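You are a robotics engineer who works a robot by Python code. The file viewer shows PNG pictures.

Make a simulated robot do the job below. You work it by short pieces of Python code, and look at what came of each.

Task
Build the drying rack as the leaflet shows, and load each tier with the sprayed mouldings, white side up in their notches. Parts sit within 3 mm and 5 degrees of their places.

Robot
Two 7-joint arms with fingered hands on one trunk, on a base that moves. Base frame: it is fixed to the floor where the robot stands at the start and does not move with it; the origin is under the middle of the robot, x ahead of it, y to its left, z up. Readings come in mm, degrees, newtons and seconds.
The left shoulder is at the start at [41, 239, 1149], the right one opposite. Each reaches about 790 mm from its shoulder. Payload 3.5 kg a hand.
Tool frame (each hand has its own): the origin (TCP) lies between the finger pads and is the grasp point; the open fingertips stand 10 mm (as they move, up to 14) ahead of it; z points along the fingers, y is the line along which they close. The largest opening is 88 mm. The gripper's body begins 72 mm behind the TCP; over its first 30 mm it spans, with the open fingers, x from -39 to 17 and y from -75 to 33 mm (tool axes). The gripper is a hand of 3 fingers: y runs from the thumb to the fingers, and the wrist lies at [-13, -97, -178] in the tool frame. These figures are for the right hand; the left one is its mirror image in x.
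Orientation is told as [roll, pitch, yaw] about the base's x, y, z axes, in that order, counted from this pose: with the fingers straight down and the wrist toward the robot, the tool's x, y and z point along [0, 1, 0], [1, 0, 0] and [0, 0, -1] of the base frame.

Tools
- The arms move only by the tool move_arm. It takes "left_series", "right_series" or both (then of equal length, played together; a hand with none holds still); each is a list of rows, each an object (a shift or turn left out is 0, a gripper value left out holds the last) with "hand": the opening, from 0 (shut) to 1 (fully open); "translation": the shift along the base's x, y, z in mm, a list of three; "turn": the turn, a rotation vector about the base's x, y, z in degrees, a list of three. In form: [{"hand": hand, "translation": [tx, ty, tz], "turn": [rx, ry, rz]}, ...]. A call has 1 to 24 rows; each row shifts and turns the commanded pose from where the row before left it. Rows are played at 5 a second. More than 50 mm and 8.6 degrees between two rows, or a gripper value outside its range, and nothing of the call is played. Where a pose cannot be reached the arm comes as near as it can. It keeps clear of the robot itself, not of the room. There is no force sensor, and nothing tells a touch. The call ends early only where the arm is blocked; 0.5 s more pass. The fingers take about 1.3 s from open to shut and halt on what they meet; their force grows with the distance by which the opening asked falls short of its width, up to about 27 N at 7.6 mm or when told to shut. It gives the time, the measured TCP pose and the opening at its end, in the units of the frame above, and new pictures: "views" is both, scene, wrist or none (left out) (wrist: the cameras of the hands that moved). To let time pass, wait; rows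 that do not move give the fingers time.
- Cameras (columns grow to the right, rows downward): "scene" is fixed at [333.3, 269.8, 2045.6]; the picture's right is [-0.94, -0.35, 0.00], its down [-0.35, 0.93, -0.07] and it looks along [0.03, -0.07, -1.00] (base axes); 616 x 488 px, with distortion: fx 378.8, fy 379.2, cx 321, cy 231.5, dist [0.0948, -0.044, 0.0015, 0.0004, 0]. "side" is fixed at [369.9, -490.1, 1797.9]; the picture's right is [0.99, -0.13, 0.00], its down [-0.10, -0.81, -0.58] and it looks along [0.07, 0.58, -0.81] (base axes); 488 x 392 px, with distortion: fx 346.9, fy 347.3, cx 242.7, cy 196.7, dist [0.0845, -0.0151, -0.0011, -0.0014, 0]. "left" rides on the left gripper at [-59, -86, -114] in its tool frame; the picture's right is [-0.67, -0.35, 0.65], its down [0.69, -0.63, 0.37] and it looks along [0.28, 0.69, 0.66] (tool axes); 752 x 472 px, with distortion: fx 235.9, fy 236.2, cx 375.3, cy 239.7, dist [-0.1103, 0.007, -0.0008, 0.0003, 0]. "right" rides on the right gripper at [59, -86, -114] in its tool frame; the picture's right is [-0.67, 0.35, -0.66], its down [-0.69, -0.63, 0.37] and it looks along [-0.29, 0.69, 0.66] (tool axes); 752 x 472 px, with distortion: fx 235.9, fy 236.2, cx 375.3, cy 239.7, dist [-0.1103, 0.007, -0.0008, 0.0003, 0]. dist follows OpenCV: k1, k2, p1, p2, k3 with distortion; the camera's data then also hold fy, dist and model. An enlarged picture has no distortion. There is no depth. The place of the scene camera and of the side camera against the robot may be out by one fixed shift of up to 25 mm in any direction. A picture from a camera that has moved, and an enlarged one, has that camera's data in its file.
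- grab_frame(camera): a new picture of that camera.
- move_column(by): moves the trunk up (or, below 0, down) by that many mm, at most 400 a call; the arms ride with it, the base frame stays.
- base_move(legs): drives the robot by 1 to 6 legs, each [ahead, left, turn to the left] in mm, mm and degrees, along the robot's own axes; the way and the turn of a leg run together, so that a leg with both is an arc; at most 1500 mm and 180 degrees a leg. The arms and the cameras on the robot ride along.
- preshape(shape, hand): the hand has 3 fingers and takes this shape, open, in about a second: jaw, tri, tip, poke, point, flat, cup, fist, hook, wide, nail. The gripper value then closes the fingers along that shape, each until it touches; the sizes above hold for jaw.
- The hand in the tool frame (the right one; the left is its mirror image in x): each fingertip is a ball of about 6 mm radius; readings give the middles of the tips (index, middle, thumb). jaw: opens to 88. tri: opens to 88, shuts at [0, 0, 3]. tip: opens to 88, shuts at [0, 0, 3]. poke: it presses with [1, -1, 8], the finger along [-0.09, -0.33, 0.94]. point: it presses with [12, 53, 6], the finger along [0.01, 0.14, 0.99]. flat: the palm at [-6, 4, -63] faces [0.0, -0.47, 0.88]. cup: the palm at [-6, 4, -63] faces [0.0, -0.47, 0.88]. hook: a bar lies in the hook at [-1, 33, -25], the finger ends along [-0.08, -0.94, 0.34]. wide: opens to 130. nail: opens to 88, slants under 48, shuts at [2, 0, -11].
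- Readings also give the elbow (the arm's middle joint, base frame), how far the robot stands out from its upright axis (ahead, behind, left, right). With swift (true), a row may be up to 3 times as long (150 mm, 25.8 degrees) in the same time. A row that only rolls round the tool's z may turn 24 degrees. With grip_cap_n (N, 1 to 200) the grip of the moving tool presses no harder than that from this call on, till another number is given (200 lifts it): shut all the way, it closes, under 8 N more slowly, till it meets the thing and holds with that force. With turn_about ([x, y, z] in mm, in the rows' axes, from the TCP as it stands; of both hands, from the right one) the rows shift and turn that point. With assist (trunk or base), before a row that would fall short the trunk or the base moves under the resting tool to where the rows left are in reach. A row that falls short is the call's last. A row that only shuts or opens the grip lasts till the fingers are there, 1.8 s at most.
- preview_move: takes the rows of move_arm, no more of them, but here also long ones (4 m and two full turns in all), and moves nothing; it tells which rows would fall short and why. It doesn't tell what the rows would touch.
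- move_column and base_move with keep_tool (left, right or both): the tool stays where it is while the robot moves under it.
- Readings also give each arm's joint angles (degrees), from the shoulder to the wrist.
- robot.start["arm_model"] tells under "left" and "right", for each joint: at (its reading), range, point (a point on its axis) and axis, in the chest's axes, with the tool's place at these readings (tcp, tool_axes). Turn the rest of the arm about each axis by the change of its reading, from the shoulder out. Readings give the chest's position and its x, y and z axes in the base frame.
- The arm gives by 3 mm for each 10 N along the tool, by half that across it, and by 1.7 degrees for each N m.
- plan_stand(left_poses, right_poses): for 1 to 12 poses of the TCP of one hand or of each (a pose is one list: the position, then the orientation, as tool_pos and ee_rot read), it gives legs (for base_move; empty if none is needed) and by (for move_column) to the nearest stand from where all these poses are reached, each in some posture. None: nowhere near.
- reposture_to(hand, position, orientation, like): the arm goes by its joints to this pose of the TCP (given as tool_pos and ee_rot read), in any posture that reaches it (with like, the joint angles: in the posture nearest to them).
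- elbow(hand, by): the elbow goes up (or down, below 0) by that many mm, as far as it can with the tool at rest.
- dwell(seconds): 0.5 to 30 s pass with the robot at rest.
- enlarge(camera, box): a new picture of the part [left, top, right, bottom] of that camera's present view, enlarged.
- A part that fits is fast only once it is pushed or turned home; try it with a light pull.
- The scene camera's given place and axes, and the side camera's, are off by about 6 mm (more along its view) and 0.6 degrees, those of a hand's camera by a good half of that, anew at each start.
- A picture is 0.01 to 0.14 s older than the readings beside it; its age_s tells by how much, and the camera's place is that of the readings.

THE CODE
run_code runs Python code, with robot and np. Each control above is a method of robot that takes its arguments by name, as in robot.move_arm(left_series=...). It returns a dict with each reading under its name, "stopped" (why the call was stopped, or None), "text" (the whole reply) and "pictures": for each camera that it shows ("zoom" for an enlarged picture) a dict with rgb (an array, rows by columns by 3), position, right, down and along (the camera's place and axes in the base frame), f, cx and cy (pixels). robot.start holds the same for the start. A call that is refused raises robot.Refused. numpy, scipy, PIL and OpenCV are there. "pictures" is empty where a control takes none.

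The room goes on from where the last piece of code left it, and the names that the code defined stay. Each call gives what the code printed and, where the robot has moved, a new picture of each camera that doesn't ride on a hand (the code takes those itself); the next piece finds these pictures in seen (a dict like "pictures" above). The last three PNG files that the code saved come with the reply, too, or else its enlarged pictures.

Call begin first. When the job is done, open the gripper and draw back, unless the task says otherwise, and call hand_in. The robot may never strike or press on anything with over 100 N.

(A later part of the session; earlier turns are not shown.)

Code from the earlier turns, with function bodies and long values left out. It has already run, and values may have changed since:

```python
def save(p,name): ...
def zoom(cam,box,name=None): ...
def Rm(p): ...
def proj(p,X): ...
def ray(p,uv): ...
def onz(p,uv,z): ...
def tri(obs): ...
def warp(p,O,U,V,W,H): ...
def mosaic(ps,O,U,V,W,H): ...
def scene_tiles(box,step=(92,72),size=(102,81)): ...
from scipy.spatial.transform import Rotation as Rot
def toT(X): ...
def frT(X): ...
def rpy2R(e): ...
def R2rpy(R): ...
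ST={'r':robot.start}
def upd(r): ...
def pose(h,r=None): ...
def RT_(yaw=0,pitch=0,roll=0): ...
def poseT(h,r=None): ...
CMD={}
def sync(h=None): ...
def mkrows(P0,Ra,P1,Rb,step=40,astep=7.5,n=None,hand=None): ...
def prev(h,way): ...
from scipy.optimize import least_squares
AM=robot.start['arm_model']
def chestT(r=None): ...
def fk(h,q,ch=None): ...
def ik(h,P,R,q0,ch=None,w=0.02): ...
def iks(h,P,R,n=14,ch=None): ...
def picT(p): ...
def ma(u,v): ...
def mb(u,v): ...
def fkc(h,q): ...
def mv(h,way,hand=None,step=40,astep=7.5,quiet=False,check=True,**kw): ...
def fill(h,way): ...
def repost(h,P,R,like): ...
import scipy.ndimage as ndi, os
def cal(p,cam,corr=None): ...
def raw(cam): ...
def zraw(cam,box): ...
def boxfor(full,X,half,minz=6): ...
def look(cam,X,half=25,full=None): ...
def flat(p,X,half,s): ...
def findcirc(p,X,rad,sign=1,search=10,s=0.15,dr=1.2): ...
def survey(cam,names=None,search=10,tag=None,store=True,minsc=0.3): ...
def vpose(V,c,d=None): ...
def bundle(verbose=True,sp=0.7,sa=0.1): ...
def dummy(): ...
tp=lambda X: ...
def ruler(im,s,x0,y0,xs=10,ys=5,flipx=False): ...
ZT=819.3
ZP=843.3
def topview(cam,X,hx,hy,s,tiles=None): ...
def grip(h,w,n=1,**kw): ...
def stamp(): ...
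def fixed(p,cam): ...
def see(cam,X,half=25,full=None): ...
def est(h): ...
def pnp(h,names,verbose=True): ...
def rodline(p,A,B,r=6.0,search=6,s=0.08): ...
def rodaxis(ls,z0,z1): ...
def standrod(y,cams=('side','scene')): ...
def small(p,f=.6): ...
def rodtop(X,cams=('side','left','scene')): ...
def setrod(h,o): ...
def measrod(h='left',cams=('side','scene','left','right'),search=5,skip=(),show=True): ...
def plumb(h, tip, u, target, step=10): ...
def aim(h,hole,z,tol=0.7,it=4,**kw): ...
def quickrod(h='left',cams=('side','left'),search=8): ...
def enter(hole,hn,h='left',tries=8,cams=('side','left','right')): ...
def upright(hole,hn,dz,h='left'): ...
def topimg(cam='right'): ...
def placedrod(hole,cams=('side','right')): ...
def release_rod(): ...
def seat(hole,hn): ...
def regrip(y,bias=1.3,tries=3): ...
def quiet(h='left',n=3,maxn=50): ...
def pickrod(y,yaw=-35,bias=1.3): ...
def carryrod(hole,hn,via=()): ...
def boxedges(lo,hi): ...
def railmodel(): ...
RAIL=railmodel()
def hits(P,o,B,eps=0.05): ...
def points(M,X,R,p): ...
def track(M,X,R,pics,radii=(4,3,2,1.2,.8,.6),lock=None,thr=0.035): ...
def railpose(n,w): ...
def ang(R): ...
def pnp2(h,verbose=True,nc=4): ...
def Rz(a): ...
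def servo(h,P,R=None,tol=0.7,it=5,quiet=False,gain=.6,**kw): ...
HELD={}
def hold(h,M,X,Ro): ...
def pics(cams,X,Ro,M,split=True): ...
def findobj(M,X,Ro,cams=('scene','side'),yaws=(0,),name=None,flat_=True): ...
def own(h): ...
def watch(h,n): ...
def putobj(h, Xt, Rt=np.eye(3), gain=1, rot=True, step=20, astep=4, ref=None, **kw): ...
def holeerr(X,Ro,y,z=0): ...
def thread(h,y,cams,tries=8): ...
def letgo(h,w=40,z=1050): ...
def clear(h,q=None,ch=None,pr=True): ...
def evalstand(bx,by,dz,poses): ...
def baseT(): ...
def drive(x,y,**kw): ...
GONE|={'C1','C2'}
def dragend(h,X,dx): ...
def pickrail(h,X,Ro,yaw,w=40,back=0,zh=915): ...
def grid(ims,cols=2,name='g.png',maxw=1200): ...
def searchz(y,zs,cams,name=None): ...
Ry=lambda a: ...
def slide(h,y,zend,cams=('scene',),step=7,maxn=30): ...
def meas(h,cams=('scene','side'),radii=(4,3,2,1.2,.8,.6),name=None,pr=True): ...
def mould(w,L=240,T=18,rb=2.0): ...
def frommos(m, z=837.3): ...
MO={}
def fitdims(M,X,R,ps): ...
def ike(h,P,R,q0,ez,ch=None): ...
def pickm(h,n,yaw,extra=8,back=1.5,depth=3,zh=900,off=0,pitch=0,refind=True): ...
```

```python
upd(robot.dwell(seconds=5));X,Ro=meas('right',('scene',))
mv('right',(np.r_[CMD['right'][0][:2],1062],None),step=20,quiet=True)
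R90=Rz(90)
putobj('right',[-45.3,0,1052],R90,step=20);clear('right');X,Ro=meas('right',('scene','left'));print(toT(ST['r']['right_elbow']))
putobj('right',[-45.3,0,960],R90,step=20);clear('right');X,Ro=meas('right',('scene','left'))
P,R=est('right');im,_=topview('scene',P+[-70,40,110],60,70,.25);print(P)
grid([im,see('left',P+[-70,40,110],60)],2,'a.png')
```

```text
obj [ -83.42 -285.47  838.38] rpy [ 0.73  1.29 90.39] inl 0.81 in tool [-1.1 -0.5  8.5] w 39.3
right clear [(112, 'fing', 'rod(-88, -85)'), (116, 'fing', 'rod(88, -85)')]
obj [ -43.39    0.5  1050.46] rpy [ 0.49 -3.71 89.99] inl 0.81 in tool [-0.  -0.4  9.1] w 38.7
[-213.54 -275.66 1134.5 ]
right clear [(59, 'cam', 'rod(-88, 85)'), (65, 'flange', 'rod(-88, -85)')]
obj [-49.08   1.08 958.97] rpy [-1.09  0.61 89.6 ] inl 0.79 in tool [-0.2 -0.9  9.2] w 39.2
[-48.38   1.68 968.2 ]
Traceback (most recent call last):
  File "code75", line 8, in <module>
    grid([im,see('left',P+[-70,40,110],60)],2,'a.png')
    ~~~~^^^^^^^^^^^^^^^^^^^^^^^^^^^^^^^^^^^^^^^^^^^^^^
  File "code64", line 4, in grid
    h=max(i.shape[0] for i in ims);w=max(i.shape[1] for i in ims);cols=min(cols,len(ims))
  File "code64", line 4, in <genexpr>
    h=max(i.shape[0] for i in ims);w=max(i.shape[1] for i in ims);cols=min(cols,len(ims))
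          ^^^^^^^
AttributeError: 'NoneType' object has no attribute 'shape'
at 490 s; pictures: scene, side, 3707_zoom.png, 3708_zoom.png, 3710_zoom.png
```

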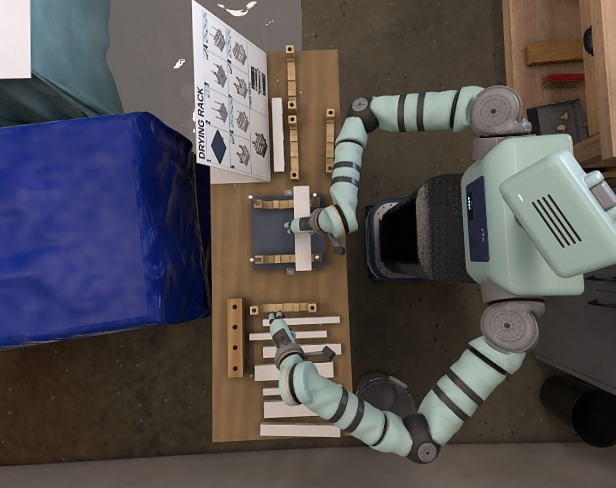

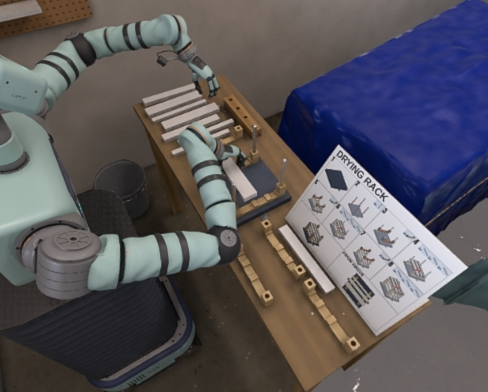

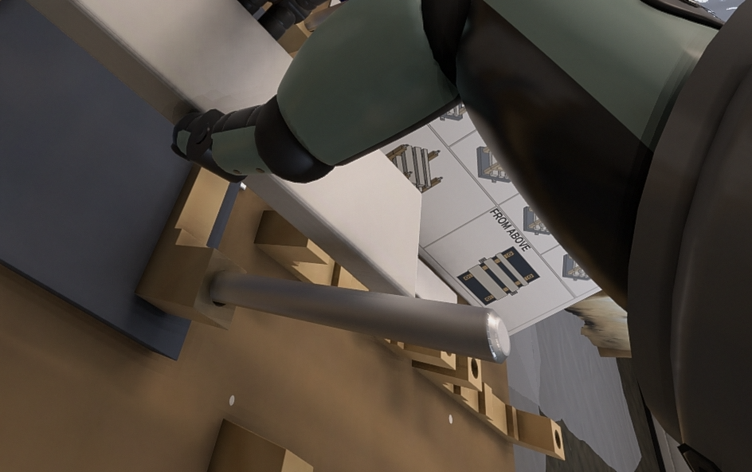

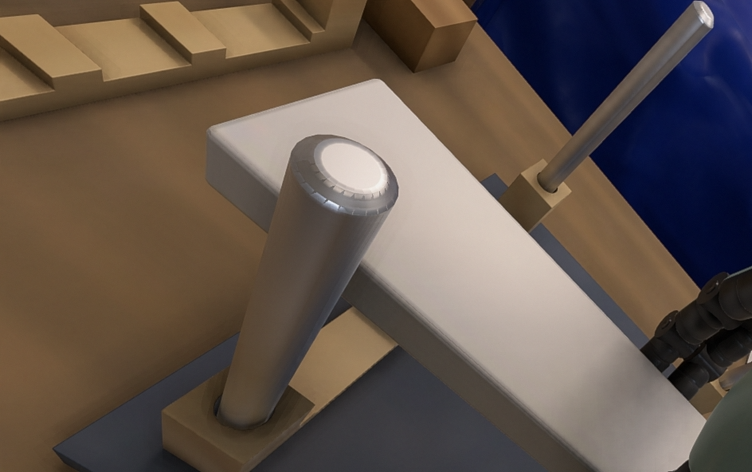

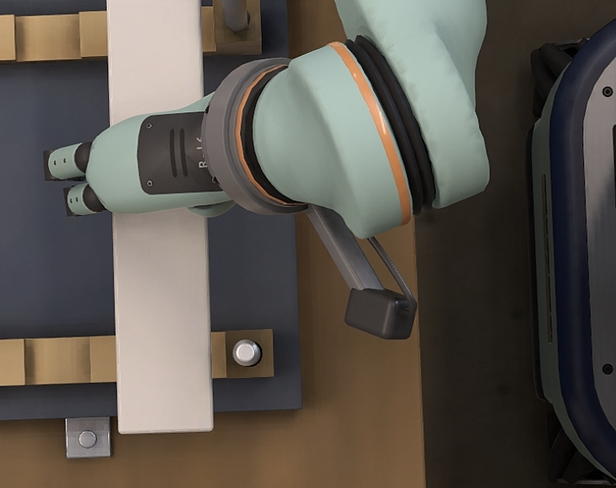

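```python
dummy()
def merr(X,Ro,xc,zf):
    u=Ro[:,0]*np.sign(Ro[1,0]);T=2*HM['hs'][2]
    return np.array([X+u*s*85-[xc,s*85,zf+T/2] for s in(1,-1)])
def placem(h,xc,tier,cams,tries=8):
    global HM
    HM=HELD[h][0];T=2*HM['hs'][2];zf=ZP+50*(tier-1)+11
    P,R=est(h);Rt=Rz(90*np.sign((R@HELD[h][2])[1,0]))
    X=P+R@HELD[h][1]
    if X[2]>zf+T/2+40: putobj(h,[xc,0,zf+T/2+24],Rt,gain=1,step=20);clear(h)
    for k in range(tries):
        X,Ro=meas(h,cams,pr=False,radii=(5,4,3,2,1.2,.8,.6));e=merr(X,Ro,xc,zf);a=ang(Ro);print(k,e.round(1).tolist(),'roll %.1f inl %.2f'%(a[0],ST['inl']),HELD[h][1].round(1))
        if ST['inl']<.45: print('CHECK');return False
        ex=np.abs(e[:,0]).max();ey=abs(X[1]);zlo,zhi=e[:,2].min(),e[:,2].max()
        if zhi<1.0 and ey<1.3 and abs(a[0])<2: clear(h);return True
        if zhi<5.5 and ex<1.6:
            if ey>=1.3: mv(h,(CMD[h][0]+[0,-X[1]*.8,2.0-e[:,2].mean()],None),quiet=True,check=False)
            else: mv(h,(CMD[h][0]+[-.3*e[:,0].mean(),-.5*X[1],-e[:,2].mean()-.8],None),step=3,quiet=True,check=False)
        elif ex<1.3 and ey<1.5 and zhi-zlo<4.5 and abs(a[0])<2 and zhi<16:
            mv(h,(CMD[h][0]+[-.5*e[:,0].mean(),-.5*X[1],2.0-e[:,2].mean()],None),step=4,quiet=True,check=False)
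        else: putobj(h,[xc,0,zf+T/2+11],Rt,gain=.75 if zhi<18 else .9,check=False)
    return False
ok=placem('right',-45.3,1,('scene','left'));print(ok)
```

```text
right clear [(17, 'cam', 'rod(-88, 85)'), (26, 'wrist', 'rod(-88, -85)')]
0 [[3.1, -0.1, 24.8], [2.7, -0.1, 26.6]] roll -0.0 inl 0.76 [-0.2 -1.   9.2]
1 [[-0.3, 0.4, 11.3], [-0.7, 0.4, 11.7]] roll 0.4 inl 0.74 [-0.2 -0.9  9.2]
2 [[-0.0, -0.7, 1.4], [-0.3, -0.7, 2.0]] roll 0.8 inl 0.73 [-0.3 -0.9  9.2]
3 [[0.3, 0.3, -0.3], [-0.1, 0.3, -0.1]] roll 0.4 inl 0.71 [-0.3 -1.   9.2]
right clear [(19, 'cam', 'rod(-88, 85)'), (23, 'wrist', 'rod(-88, -85)')]
True
at 493 s; pictures: scene, side, z.png
```

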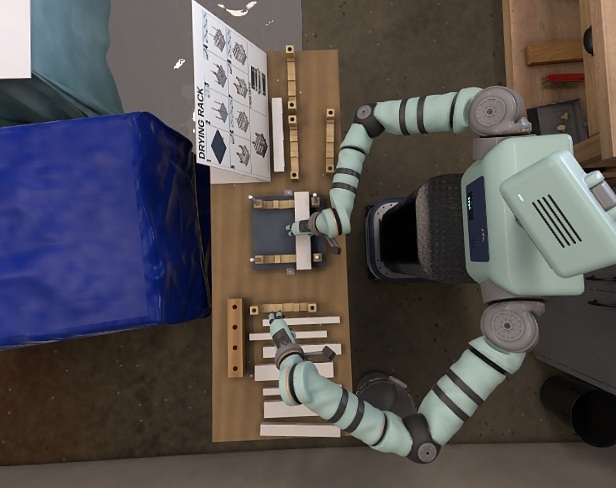

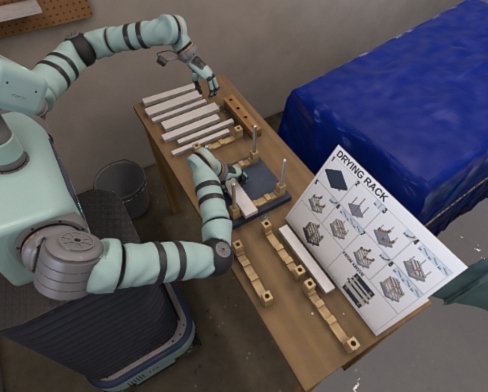

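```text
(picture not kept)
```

```python
def releasem(h,extra=8,z=1060,dx=0):
    M=HELD[h][0];P,R=est(h);X=P+R@HELD[h][1];Ro=R@HELD[h][2]
    grip(h,M['w']+extra,3)
    mv(h,(CMD[h][0]+[dx,0,20],None),step=7,quiet=True)
    mv(h,(np.r_[CMD[h][0][:2],z],None),step=25,quiet=True);return M,X,Ro
PLACED={}
M,X,Ro=releasem('right')
mv('right',([-60,-300,1060],RT_(10)),quiet=True);mv('right',([-30,-310,920],RT_(0)),quiet=True);clear('right')
X,Ro=findobj(M,X,Ro,cams=('scene','left'),flat_=False);PLACED['W1']=(M,X,Ro)
pnp2('right')
a=see('right',[55,-260,825],30);b=see('scene',[55,-260,825],30);LV=[a,b]
im1,_=warp(a,np.array([90,-230,ZT]),np.array([0,-.2,0]),np.array([-.2,0,0]),300,450);im2,_=warp(b,np.array([90,-230,ZT]),np.array([0,-.2,0]),np.array([-.2,0,0]),300,450)
grid([ruler(im1,.2,0,90,10,5),ruler(im2,.2,0,90,10,5),small(a,.8)],3,'a.png');print(a['position'],b['position'])
```

```text
right width 54.4 [[8.0, 32.3, 2.7], [-6.4, 32.5, 3.9], [0.0, -33.6, 3.3]]
right clear [(82, 'fing', 'leaflet'), (125, 'palm', 'leaflet')]
found [-45.76   0.46 864.19] rpy [ 0.48  0.19 90.05] inl 0.99
pnp right ['D1'] [] [-0.01  0.01 -0.   -0.11 -0.13 -0.13] res 0.01
[-112.34 -254.07 1027.56] [ -98.88   90.49 2035.83]
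at 501 s; pictures: scene, side, a.png
```

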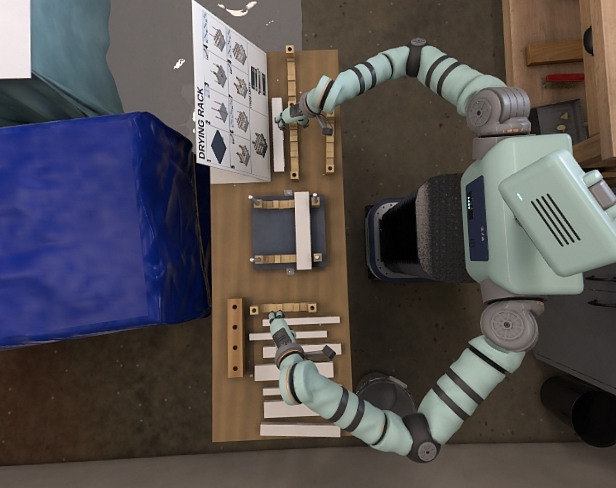

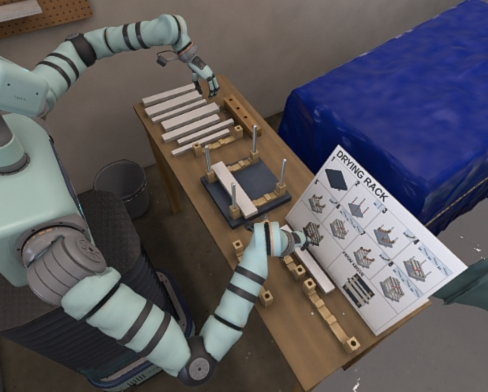

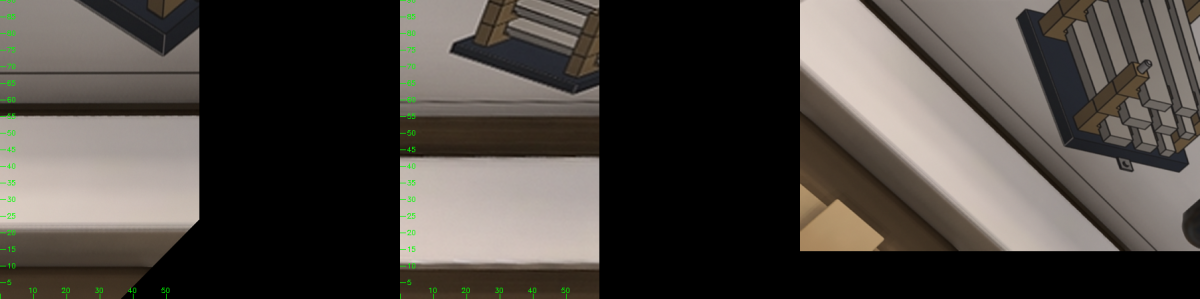

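```python
M,X,Ro=MO['MR'];h='right';R=RT_(0);yy=X[1]-9
grip(h,40,2)
mv(h,([21.5,yy,865],R),step=25,quiet=True);servo(h,[21.5,yy,858],R,tol=.7,it=4)
P=est(h)[0];mv(h,(CMD[h][0]+[0,0,847-P[2]],None),step=8,quiet=True);servo(h,[21.5,yy,847],R,tol=.8,it=3)
P=est(h)[0];mv(h,(CMD[h][0]+[0,0,839-P[2]],None),step=4,quiet=True);servo(h,[21.5,yy,838.6],R,tol=1,it=2)
grip(h,30,3,grip_cap_n=8);grip(h,38,3)
X,Ro=findobj(M,X+[-3,0,0],Ro,cams=('scene','right'));MO['MR'][1:]=[X,Ro]
grid([small(see('right',[30,yy,835],35)),small(see('scene',[30,yy,835],35))],2,'a.png')
```

```text
right width 38.4 [[7.4, 24.8, 4.1], [-6.5, 24.8, 4.1], [-0.1, -26.6, 2.6]]
servo right [  21.5 -321.3  858.6] err [-0.   1.1  0.6] cmd- [0.8 0.1 0.3] rot [-0.6  -0.05 -0.14] n 4
servo right [  21.3 -321.5  846.8] err [-0.2  0.9 -0.2] cmd- [ 0.3 -0.1  1. ] rot [-0.56 -0.11 -0.14] n 3
servo right [  21.6 -322.1  838.2] err [ 0.1  0.3 -0.4] cmd- [-0.1 -0.3  0.7] rot [-0.51 -0.12 -0.06] n 1
right width 28.8 [[6.3, 21.2, 3.0], [-6.8, 22.2, 2.2], [0.8, -20.6, 3.0]]
right width 37.3 [[7.0, 25.2, 3.6], [-7.1, 25.0, 3.9], [-0.1, -25.9, 3.2]]
found [  21.82 -313.47  828.79] rpy [ 0.02 -0.09 89.91] inl 0.75
at 512 s; pictures: scene, side, a.png
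```

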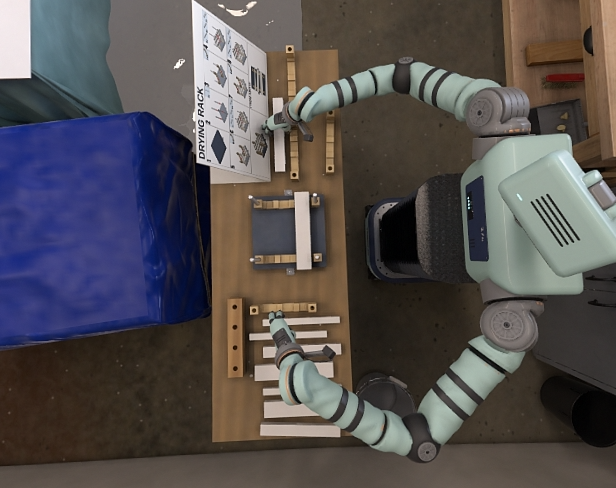

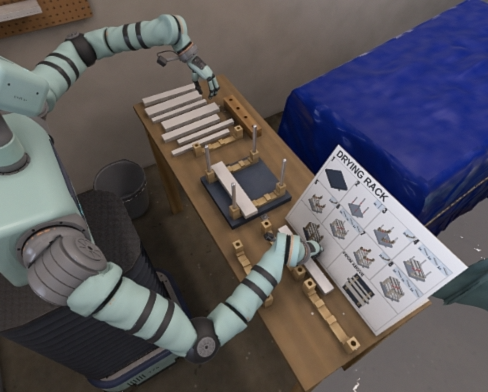

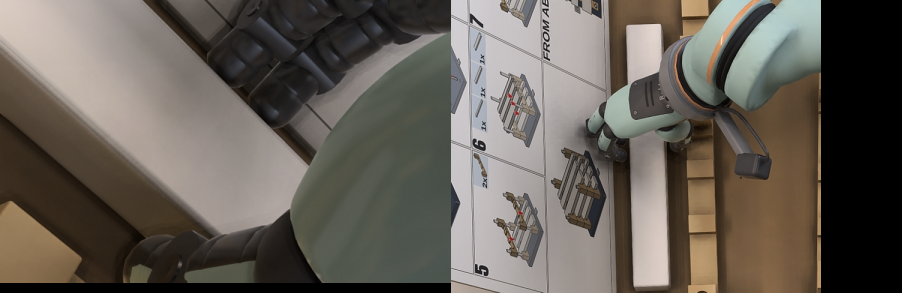

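```python
dummy()
mv(h,(CMD[h][0]+[-1.5,0,-3.7],None),step=3,quiet=True);servo(h,[20.2,yy,834.5],R,tol=1,it=2)
grip(h,0,6,grip_cap_n=8);hold(h,M,X,Ro)
mv(h,(CMD[h][0]+[0,0,12],None),step=6,quiet=True);X,Ro=meas(h,('scene',))
mv(h,(np.r_[CMD[h][0][:2],1062],None),step=25,quiet=True)
putobj(h,[11.3,0,1052],R90,step=25,rot=False);print(toT(ST['r']['right_elbow']))
r=upd(robot.elbow(hand='right',by=90));print(toT(r['right_elbow']),r['right_joint angles'],poseT(h)[0],CMD[h][0]);clear(h)
X,Ro=meas(h,('scene',),radii=(7,5,4,3,2,1.2,.8,.6))
putobj(h,[11.3,0,960],R90,step=25);print(toT(ST['r']['right_elbow']));clear(h);X,Ro=meas(h,('scene',),radii=(7,5,4,3,2,1.2,.8,.6))
```

```text
servo right [  21.6 -320.   835. ] err [1.4 2.4 0.5] cmd- [ 0.5  0.5 -0.4] rot [-0.48 -0.12 -0.07] n 2
right width 27.2 [[7.0, 20.7, 5.0], [-6.7, 19.9, 3.8], [0.3, -21.6, 1.7]]
obj [  18.99 -312.32  840.07] rpy [ 2.19  0.83 89.82] inl 0.71 in tool [ 7.8 -0.7  4.5] w 27.2
[-208.96 -247.98 1116.1 ]
[-202.07 -279.08 1204.9 ] [90.2, 34.7, -66.2, 89.4, 85.7, -101.8, 104.0] [  13.08   -6.78 1054.4 ] [  13.01   -9.21 1056.16]
right clear [(82, 'fing', 'rod(88, -85)'), (97, 'fing', 'rod(88, 85)')]
obj [  12.26    1.35 1050.06] rpy [-0.15  0.31 90.59] inl 0.72 in tool [ 7.7 -1.1  4.3] w 27.5
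[-207.41 -287.14 1152.9 ]
right clear [(49, 'cam', 'rod(-88, 85)'), (53, 'fing', 'rod(88, -85)')]
obj [ 10.94  -3.63 960.79] rpy [-0.23  0.32 90.07] inl 0.79 in tool [ 7.3 -0.8  4.9] w 27.5
at 525 s; pictures: scene, side, z.png
```

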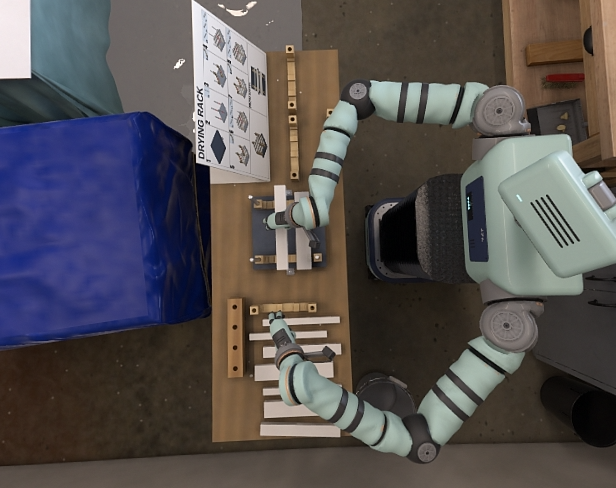

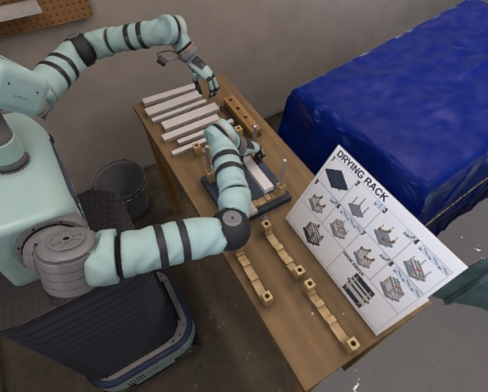

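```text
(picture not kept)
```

```python
def elbowto(h,z):
    by=z-toT(ST['r'][h+'_elbow'])[2]
    if by>8: upd(robot.elbow(hand=h,by=float(by)))
    print('elbow',toT(ST['r'][h+'_elbow']).round(),np.round(ST['r'][h+'_joint angles']))
elbowto(h,1225)
X,Ro=meas(h,('scene',),pr=False);putobj(h,[11.3,0,915],R90,step=15);clear(h);elbowto(h,1205);clear(h);X,Ro=meas(h,('scene',))
grid([see('scene',[-80,60,1020],40),see('side',[-88,-60,1020],70)],2,'a.png',900)
```

```text
elbow [-202. -276. 1228.] [ 96.  35. -91.  90.  79. -78. 109.]
right clear [(11, 'cam', 'rod(-88, 85)'), (27, 'wrist', 'rod(-88, -85)')]
elbow [-202. -266. 1213.] [ 94.  32. -96.  87.  73. -72. 110.]
right clear [(12, 'cam', 'rod(-88, 85)'), (27, 'wrist', 'rod(-88, -85)')]
obj [ 10.71   0.51 916.78] rpy [ 0.56  0.45 90.06] inl 0.80 in tool [ 7.9 -0.6  4.7] w 27.9
at 528 s; pictures: scene, side, a.png
```

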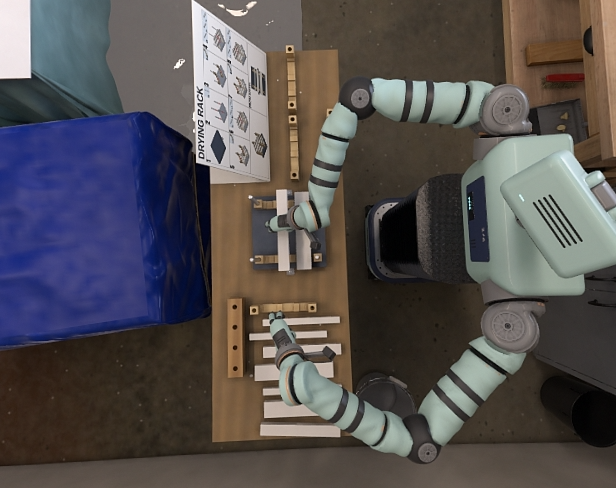

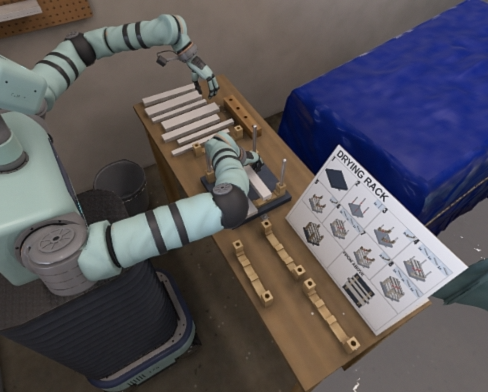

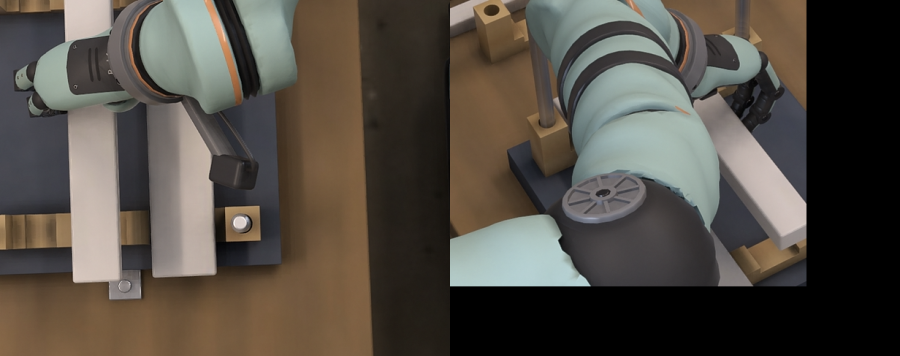

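```python
dummy()
ok=placem(h,11.3,1,('scene','left'))
if ok:
    M,X,Ro=releasem(h,extra=6,dx=.5)
    mv('right',([-60,-300,1060],RT_(50)))
    X,Ro=findobj(M,X,Ro,cams=('scene','left'),flat_=False);PLACED['M1']=(M,X,Ro)
```

```text
right clear [(4, 'cam', 'rod(-88, 85)'), (13, 'wrist', 'rod(-88, -85)')]
0 [[-0.1, 0.0, 24.6], [0.2, 0.0, 24.5]] roll 0.7 inl 0.75 [ 7.9 -0.7  4.6]
1 [[0.9, 0.5, 10.5], [-0.3, 0.5, 11.2]] roll 0.5 inl 0.77 [ 7.9 -0.7  4.7]
2 [[-0.6, -1.2, 1.2], [0.4, -1.2, 3.5]] roll 0.8 inl 0.69 [ 7.5 -0.5  4.9]
3 [[-0.8, 0.4, -0.2], [-0.2, 0.4, 0.8]] roll 0.5 inl 0.77 [ 8.  -0.4  5. ]
right clear [(2, 'cam', 'rod(-88, 85)'), (3, 'fore2', 'rod(-88, -85)')]
right width 37.7 [[8.0, 25.2, 2.8], [-8.1, 25.7, 3.3], [0.8, -25.3, 2.0]]
right at [ -60.9 -300.5 1062.6] err [-0.9 -0.5  2.6] rot [ 0.2 -0.7 -0.1] w 37.6 elb [-382. -496. 1265.] q [ 79.  90. -73. 102. 133. -58. -12.]
found [ 10.6    0.31 863.9 ] rpy [ 1.    0.1  90.05] inl 0.92
at 539 s; pictures: scene, side, z.png
```

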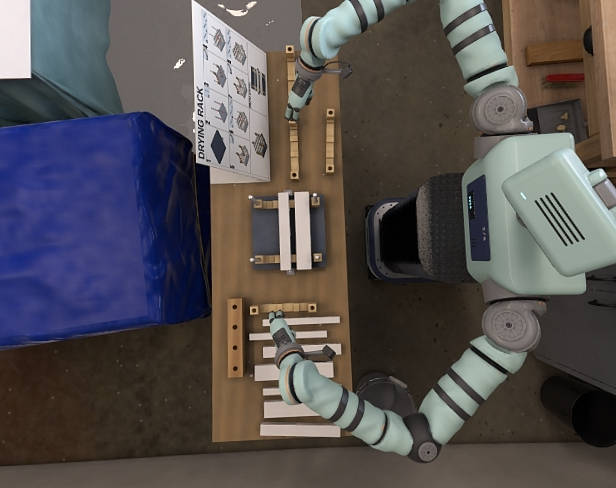

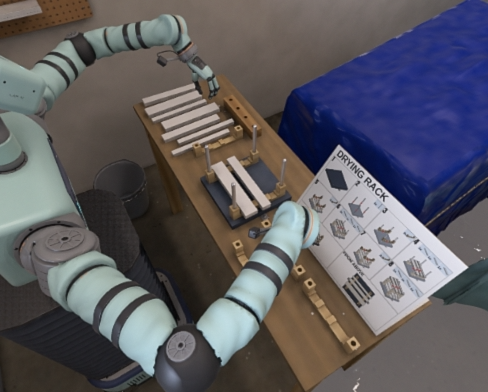

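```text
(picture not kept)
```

```python
h='left'
XA,RA=railpose('A2','A1');GONE|={'A1','A2'}
XA,RA=findobj(RAIL,XA,RA)
pickrail(h,XA,RA,-90,w=33,back=0)
X,Ro=meas(h,('scene',))
mv(h,(np.r_[CMD[h][0][:2],905],None),step=20,quiet=True)
RAt=Rz(-90)
putobj(h,[-120,270,895],Rz(-135),step=20,astep=4);clear(h)
putobj(h,[-175,220,895],RAt,step=20,astep=4);clear(h)
putobj(h,[-163,56,850],RAt,step=20);clear(h)
X,Ro=meas(h,('scene','side'),radii=(7,5,4,3,2,1.2,.8,.6),name='a.png')
```

```text
found [ 21.82 236.67 819.  ] rpy [  -0.19   -0.01 -179.94] inl 0.71
left width 32.8 [[-6.9, 22.5, 3.3], [6.9, 22.2, 3.0], [-0.1, -22.8, 2.4]]
left clear [(120, 'fing', 'rod(88, 85)'), (146, 'fing', 'rod(-88, 85)')]
servo left [ 21.3 236.  862.3] err [ 0.3 -0.7  0.3] cmd- [ 0.3 -1.3 -0.7] rot [-0.17  0.04 -0.  ] n 3
left clear [(100, 'fing', 'rod(88, 85)'), (120, 'palm', 'rod(88, 85)')]
servo left [ 21.8 236.9 830.4] err [ 0.7  0.2 -0.4] cmd- [-0.3  1.  -0.9] rot [-0.24  0.08 -0.02] n 4
left clear [(102, 'fing', 'rod(88, 85)'), (121, 'palm', 'rod(88, 85)')]
left width 18.9 [[-8.3, 14.7, 2.9], [7.7, 14.4, 3.5], [0.2, -17.1, 1.8]]
obj [ 21.77 238.67 833.22] rpy [ -0.59   0.67 179.96] inl 0.70 in tool [ 0.7 -1.  12. ] w 18.8
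left clear [(130, 'fing', 'rod(-88, 85)'), (148, 'palm', 'rod(-88, 85)')]
left clear [(116, 'fing', 'rod(-88, 85)'), (125, 'palm', 'rod(-88, 85)')]
left clear [(18, 'fing', 'rod(-88, 85)'), (38, 'palm', 'rod(-88, 85)')]
obj [-163.69   57.25  852.95] rpy [  0.03  -0.58 -89.84] inl 0.67 in tool [ 0.6 -1.3 11.4] w 19.4
at 559 s; pictures: scene, side, a.png
```

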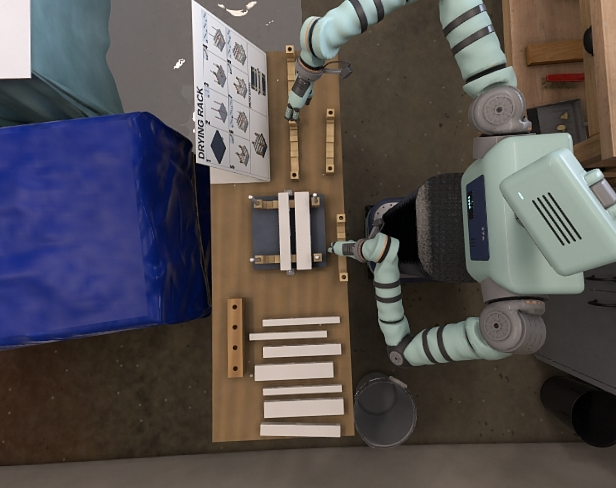

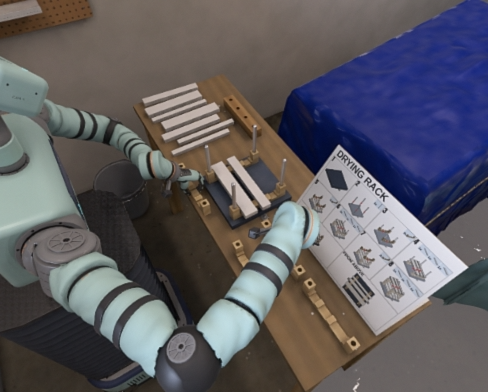

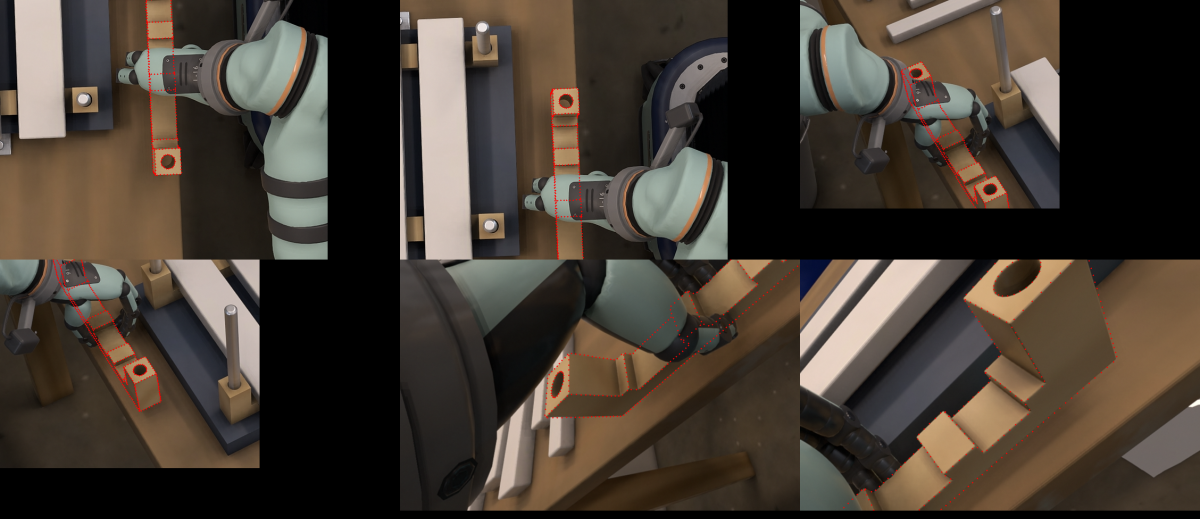

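```python
dummy();print(toT(ST['r']['left_elbow']))
putobj(h,[-162.5,56,ZT+4],RAt,step=10);X,Ro=meas(h,('scene',))
putobj(h,[-162.5,56,ZT-.8],RAt,step=3,gain=.9);X,Ro=meas(h,('scene',))
grip(h,33,3);mv(h,(CMD[h][0]+[-1,0,30],None),step=10,quiet=True);mv(h,[([-170,56,930],None),([-170,230,930],RT_(-20)),([-60,280,930],RT_(-90))]);clear(h)
XA,RA=findobj(RAIL,np.r_[X[:2],ZT],Rz(ang(Ro)[2]))
M,X,Ro=MO['N1'];X,Ro=findobj(M,X,Ro,cams=('scene','side','left'));print(X[2]+8.5)
```

```text
[-318.98  344.36  974.5 ]
obj [-163.26   58.34  821.66] rpy [  0.52  -1.01 -92.01] inl 0.60 in tool [ 0.6 -1.8 11.1] w 19.1
obj [-161.47   55.16  817.74] rpy [  0.01   0.14 -90.67] inl 0.61 in tool [ 1.1 -0.8 11.9] w 19.7
left width 35.6 [[-6.6, 25.2, 3.6], [8.0, 23.9, 2.4], [-0.6, -24.2, 2.2]]
left at [-61.2 279.6 930.6] err [-1.2 -0.4  0.6] rot [-0.5  0.3 -0.1] w 34.7 elb [-323.  464. 1072.] q [  44.   55.  -27.   83.  130. -102.  -34.]
left clear [(129, 'fing', 'rod(-88, 85)'), (152, 'palm', 'rod(-88, 85)')]
found [-161.22   55.19  819.19] rpy [  0.01  -0.04 -90.73] inl 0.79
found [-29.93 280.24 827.86] rpy [0.06 0.03 0.12] inl 0.90
836.3642515027624
at 568 s; pictures: scene, side, z.png
```

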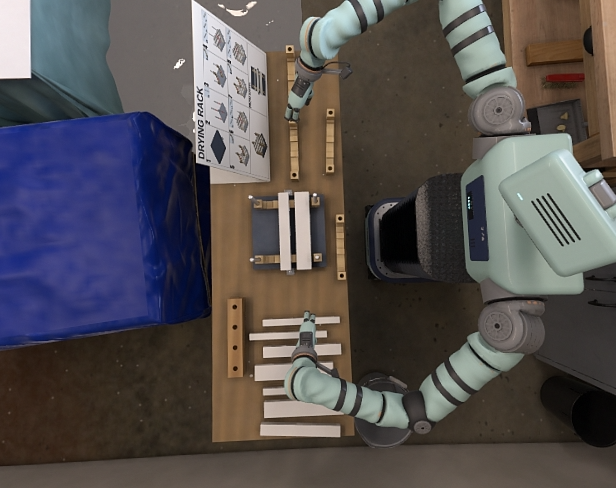

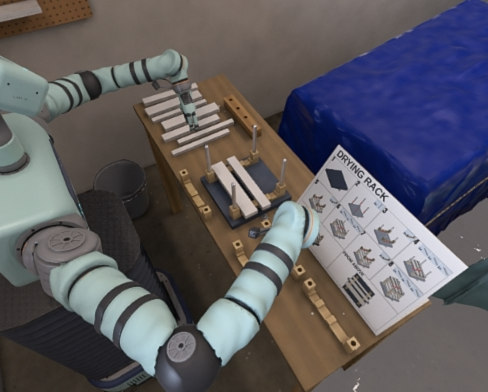

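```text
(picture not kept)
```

```python
dummy()
MO['N1'][1:]=[X,Ro]
def carrym(h,xc,tier,ez=None):
    X,Ro=meas(h,('scene',))
    mv(h,(np.r_[CMD[h][0][:2],1062],None),step=25,quiet=True)
    P,R=est(h);yaw=np.degrees(np.arctan2(R[1,1],R[0,1]));Rt=Rz(np.round((ang(R@HELD[h][2])[2]-yaw)/90)*90)
    putobj(h,[xc,0,1052],Rt,step=25,astep=5)
    if ez: elbowto(h,ez+15)
    X,Ro=meas(h,('scene',),radii=(8,6,5,4,3,2,1.2,.8,.6))
    zt=ZP+50*(tier-1)+11+10
    if tier<3:
        putobj(h,[xc,0,zt+95],Rt,step=25)
        if ez: elbowto(h,ez+15)
        X,Ro=meas(h,('scene',),radii=(7,5,4,3,2,1.2,.8,.6),pr=False)
    putobj(h,[xc,0,zt+50],Rt,step=20)
    if ez: elbowto(h,ez)
    X,Ro=meas(h,('scene',),radii=(7,5,4,3,2,1.2,.8,.6));clear(h)
pickm(h,'N1',-90,extra=8,back=0,depth=4,off=-6)
carrym(h,55.4,1,1215)
```

```text
left width 26.5 [[-7.8, 20.5, 3.0], [7.3, 19.5, 3.7], [-0.5, -20.8, 2.5]]
servo left [-36.5 280.6 857.7] err [-0.6  0.3 -0.3] cmd- [ 0.3  0.1 -1.4] rot [-0.06 -0.03 -0.12] n 3
left clear [(135, 'fing', 'rod(-88, 85)'), (157, 'palm', 'rod(-88, 85)')]
servo left [-35.3 280.4 832.7] err [0.6 0.1 0.4] cmd- [-0.  -0.4 -1. ] rot [-0.05 -0.08 -0.08] n 1
left clear [(136, 'fing', 'rod(-88, 85)'), (157, 'palm', 'rod(-88, 85)')]
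left width 14.0 [[-6.2, 13.4, 3.5], [7.0, 13.6, 3.9], [-0.6, -14.5, 2.5]]
obj [-30.76 279.04 835.05] rpy [0.06 0.46 1.27] inl 0.83 in tool [ 5.1 -0.6  6.3] w 14.0
elbow [-195.  253. 1225.] [ 96.  26. -71.  71.  86. -92.  94.]
obj [  53.39   -2.39 1055.3 ] rpy [ 0.63  0.26 89.59] inl 0.67 in tool [ 5.9 -2.2  4.5] w 13.6
elbow [-198.  239. 1232.] [101.  24. -98.  71.  84. -68.  99.]
elbow [-193.  229. 1214.] [  98.   22. -102.   68.   80.  -62.  100.]
obj [ 55.34  -2.54 915.83] rpy [-0.23 -0.23 90.36] inl 0.81 in tool [ 4.9 -1.7  5.7] w 14.2
left clear [(27, 'cam', 'rod(-88, -85)'), (54, 'palm', 'rod(88, -85)')]
at 591 s; pictures: scene, side, z.png
```

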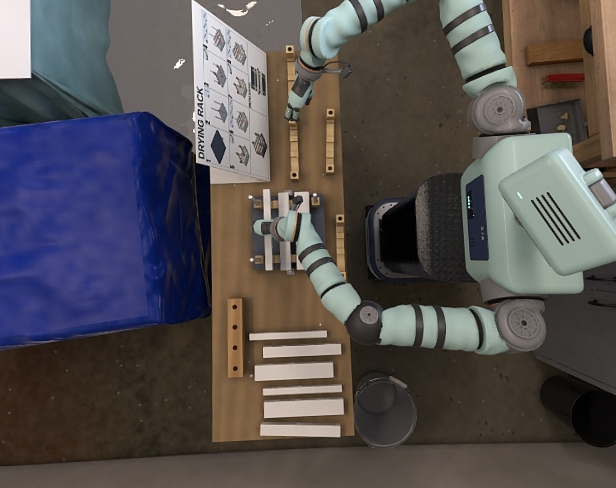

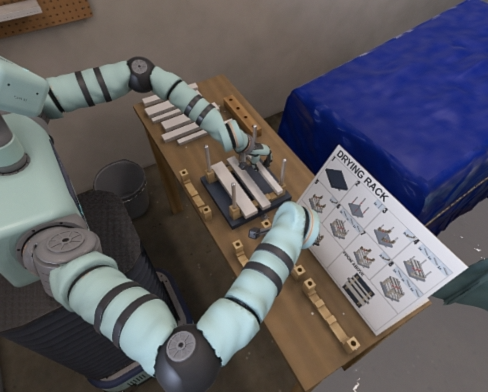

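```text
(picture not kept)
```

```python
dummy()
fitdims(HELD[h][0],X,Ro,pics(('scene','side','left','right'),X,Ro,HELD[h][0]))
ok=placem(h,55.4,1,('scene','side'))
if ok:
    M,X,Ro=releasem(h,extra=5,dx=1)
    mv('left',([-60,280,1060],RT_(-50)))
    X,Ro=findobj(M,X,Ro,cams=('scene','side','left'),flat_=False);PLACED['N1']=(M,X,Ro)
    im,_=topview('scene',[0,0,870],130,150,.45)
    grid([im,see('side',[0,0,880],130)],2,'a.png')
```

```text
dims [239.1   22.3   25.96] X [-29.02 293.37 813.45] bottom 800.47 inl 0.88
left clear [(21, 'cam', 'rod(-88, -85)'), (34, 'fore2', 'rod(-88, 85)')]
0 [[-1.0, -0.5, 22.9], [-0.5, -0.5, 23.3]] roll 1.1 inl 0.75 [ 4.7 -1.4  6. ]
1 [[-0.1, -0.7, 12.5], [-1.2, -0.7, 12.9]] roll 0.3 inl 0.78 [ 4.6 -1.5  5.9]
2 [[0.5, -0.5, 0.6], [-0.1, -0.5, 0.7]] roll 0.1 inl 0.71 [ 4.8 -1.5  5.9]
left clear [(15, 'fore2', 'rod(-88, 85)'), (21, 'cam', 'rod(-88, -85)')]
left width 25.0 [[-7.1, 18.5, 3.7], [7.5, 18.8, 2.6], [0.3, -18.9, 1.9]]
left at [ -60.   279.2 1059.6] err [ 0.  -0.8 -0.4] rot [-0.2 -0.1  0.2] w 25.1 elb [-359.  507. 1273.] q [ 87.  87. -81. 106. 126. -53.  -4.]
found [ 55.48  -0.47 862.36] rpy [ 2.39 -0.06 89.56] inl 0.91
at 601 s; pictures: scene, side, z.png, a.png
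```

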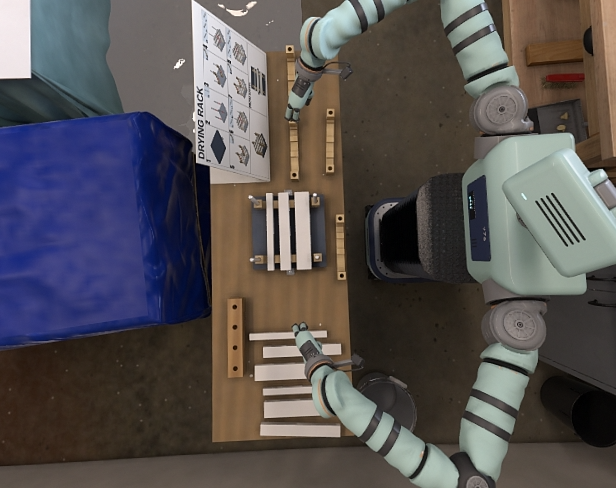

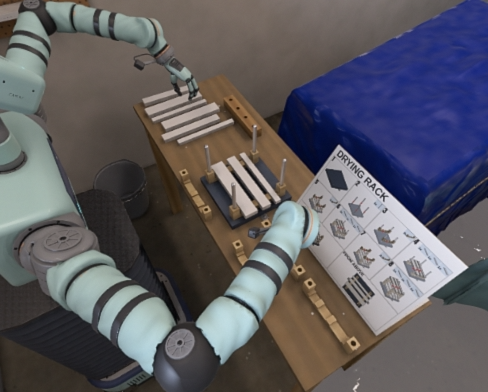

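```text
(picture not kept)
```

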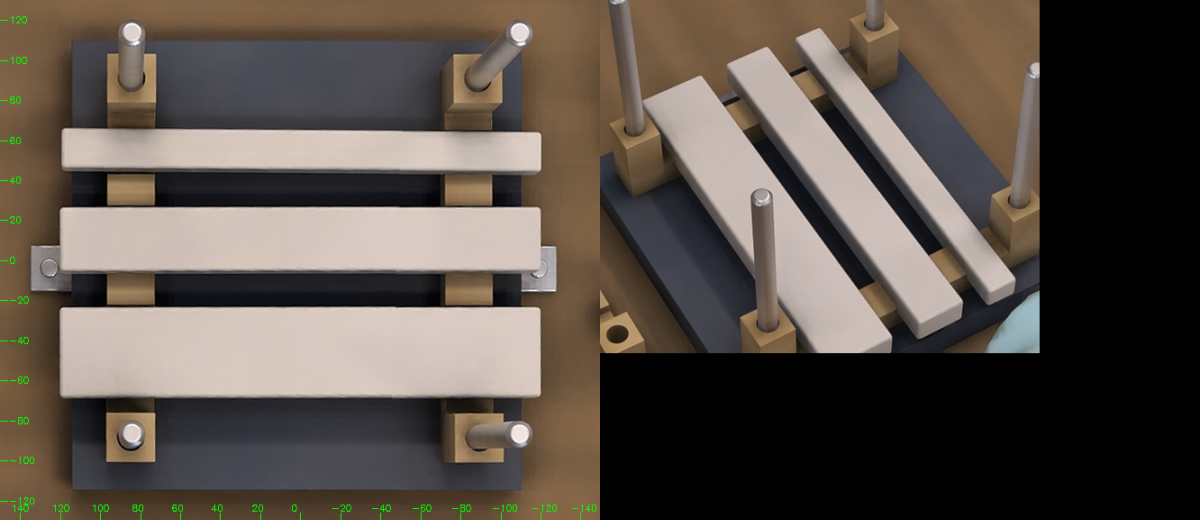

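```python
dummy()
for n in MO:
    if n[0]=='N': MO[n][0]=mould(20,T=16.3,rb=2.5);MO[n][1][2]=ZT+8.15
h='right'
mv('left',([0,250,1060],RT_(-55)),quiet=True)
mv(h,[([-170,-230,1000],RT_(15)),([-172,-100,925],RT_(0))]);clear(h)
pickrail(h,XA,RA,ang(RA)[2]+90,w=34,back=1.5)
X,Ro=meas(h,('scene',))
def carryrail(h,y):
    mv(h,(np.r_[CMD[h][0][:2],1060],None),step=25,quiet=True)
    putobj(h,[0,y,1040],step=20,astep=5);clear(h);quiet(h,n=2,maxn=6)
    X,Ro=meas(h,('scene',),radii=(7,6,5,4,3,2,1.2,.8,.6));return ST['inl']>.5
if carryrail(h,-85): ok=thread(h,-85,('scene','left'))
```

```text
right at [-170.8  -98.2  925. ] err [1.2 1.8 0. ] rot [-0.3 -0.1 -0.2] w 37.6 elb [-260. -395. 1156.] q [  72.   53.  -82.  136.   69. -109.  136.]
right clear [(21, 'fing', 'rod(-88, -85)'), (43, 'palm', 'rod(-88, -85)')]
right width 34.2 [[8.0, 22.5, 3.0], [-6.6, 23.5, 3.5], [0.4, -22.8, 1.9]]
right clear [(23, 'fing', 'rod(-88, 85)'), (40, 'palm', 'rod(-88, 85)')]
servo right [-163.3   54.5  862.8] err [-0.6  0.   0.8] cmd- [-0.3  0.1  1.3] rot [-0.56  0.1  -0.04] n 1
right clear [(22, 'fing', 'rod(-88, 85)'), (40, 'palm', 'rod(-88, 85)')]
servo right [-162.3   54.2  831.1] err [ 0.4 -0.2  0.3] cmd- [ 0.4 -0.6  0.2] rot [-0.54  0.1  -0.02] n 3
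right clear [(23, 'fing', 'rod(-88, 85)'), (41, 'palm', 'rod(-88, 85)')]
right width 18.8 [[6.7, 14.0, 4.3], [-7.2, 15.0, 3.4], [0.9, -16.7, 2.3]]
obj [-162.89   53.61  832.77] rpy [ -0.98  -1.09 -91.07] inl 0.78 in tool [ 0.1 -1.1 11.8] w 18.7
right clear [(89, 'fing', 'rod(88, -85)'), (93, 'fing', 'rod(-88, -85)')]
quiet 2 [18.1, 18.1, 18.1]
obj [   1.17  -88.02 1040.12] rpy [ 0.85  0.68 -0.38] inl 0.78 in tool [ 0.5 -1.5 12. ] w 18.1
0 [[1.2, -3.6, 26.0], [1.2, -2.5, 28.0]] [ 0.8  0.7 -0.4]
1 [[-0.6, 0.7, 2.7], [-0.6, 0.4, 3.6]] [0.3 0.3 0.1]
2 [[-0.7, 0.3, -5.0], [-0.7, 0.1, -4.0]] [0.4 0.3 0.1]
on the rods
at 625 s; pictures: scene, side, z.png
```

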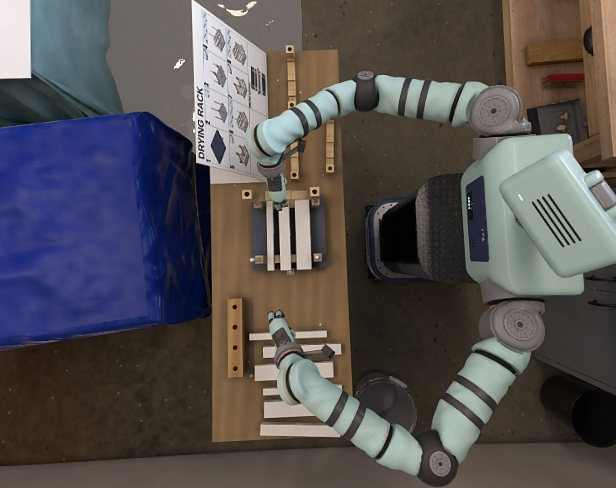

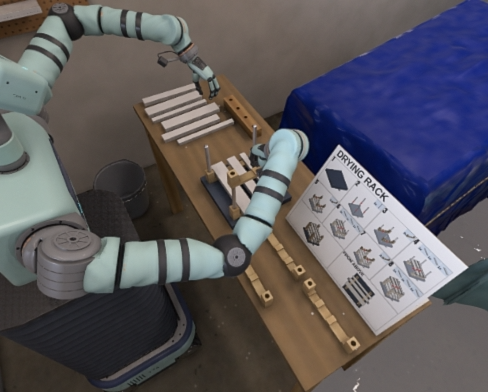

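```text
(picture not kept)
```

```python
ok=slide(h,-85,ZP+50);print(ok);clear(h)
```

```text
1002(-0.6,-0.5|-1.2) 995(-0.6,-0.1|0.8) 988(-0.2,0.4|-0.3) 982(-0.4,0.0|0.3) 974(-0.1,-0.6|-0.1) 967(-0.5,-0.1|0.3) 959(-0.7,-0.2|-0.1) 952(-0.1,0.3|-0.5) 946(0.4,0.6|-0.9) 939(-0.5,-0.5|1.3) 931(0.6,-0.5|0.1) 928(0.7,0.0|-1.7) UP 928(0.3,0.5|0.6) 921(-0.4,-0.2|1.1) 916(-0.5,-0.3|-0.1) 909(-0.2,-0.5|-0.5) 902(0.4,-0.5|-0.4) 896(0.8,-0.4|-1.6) UP 899(0.8,-0.5|0.0) 893(0.8,0.0|-0.0)
obj [  0.82 -85.   892.67] [-0.02 -0.02 -0.11] [ 0.55 -1.75 11.33]
True
right clear [(42, 'wrist', 'rod(88, -85)'), (44, 'flange', 'rod(88, -85)')]
at 638 s; pictures: scene, side, z.png
```

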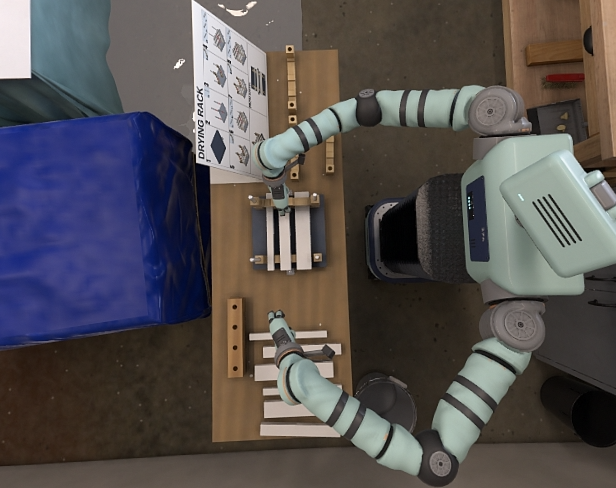

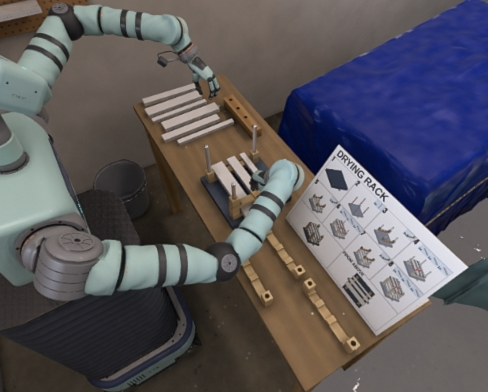

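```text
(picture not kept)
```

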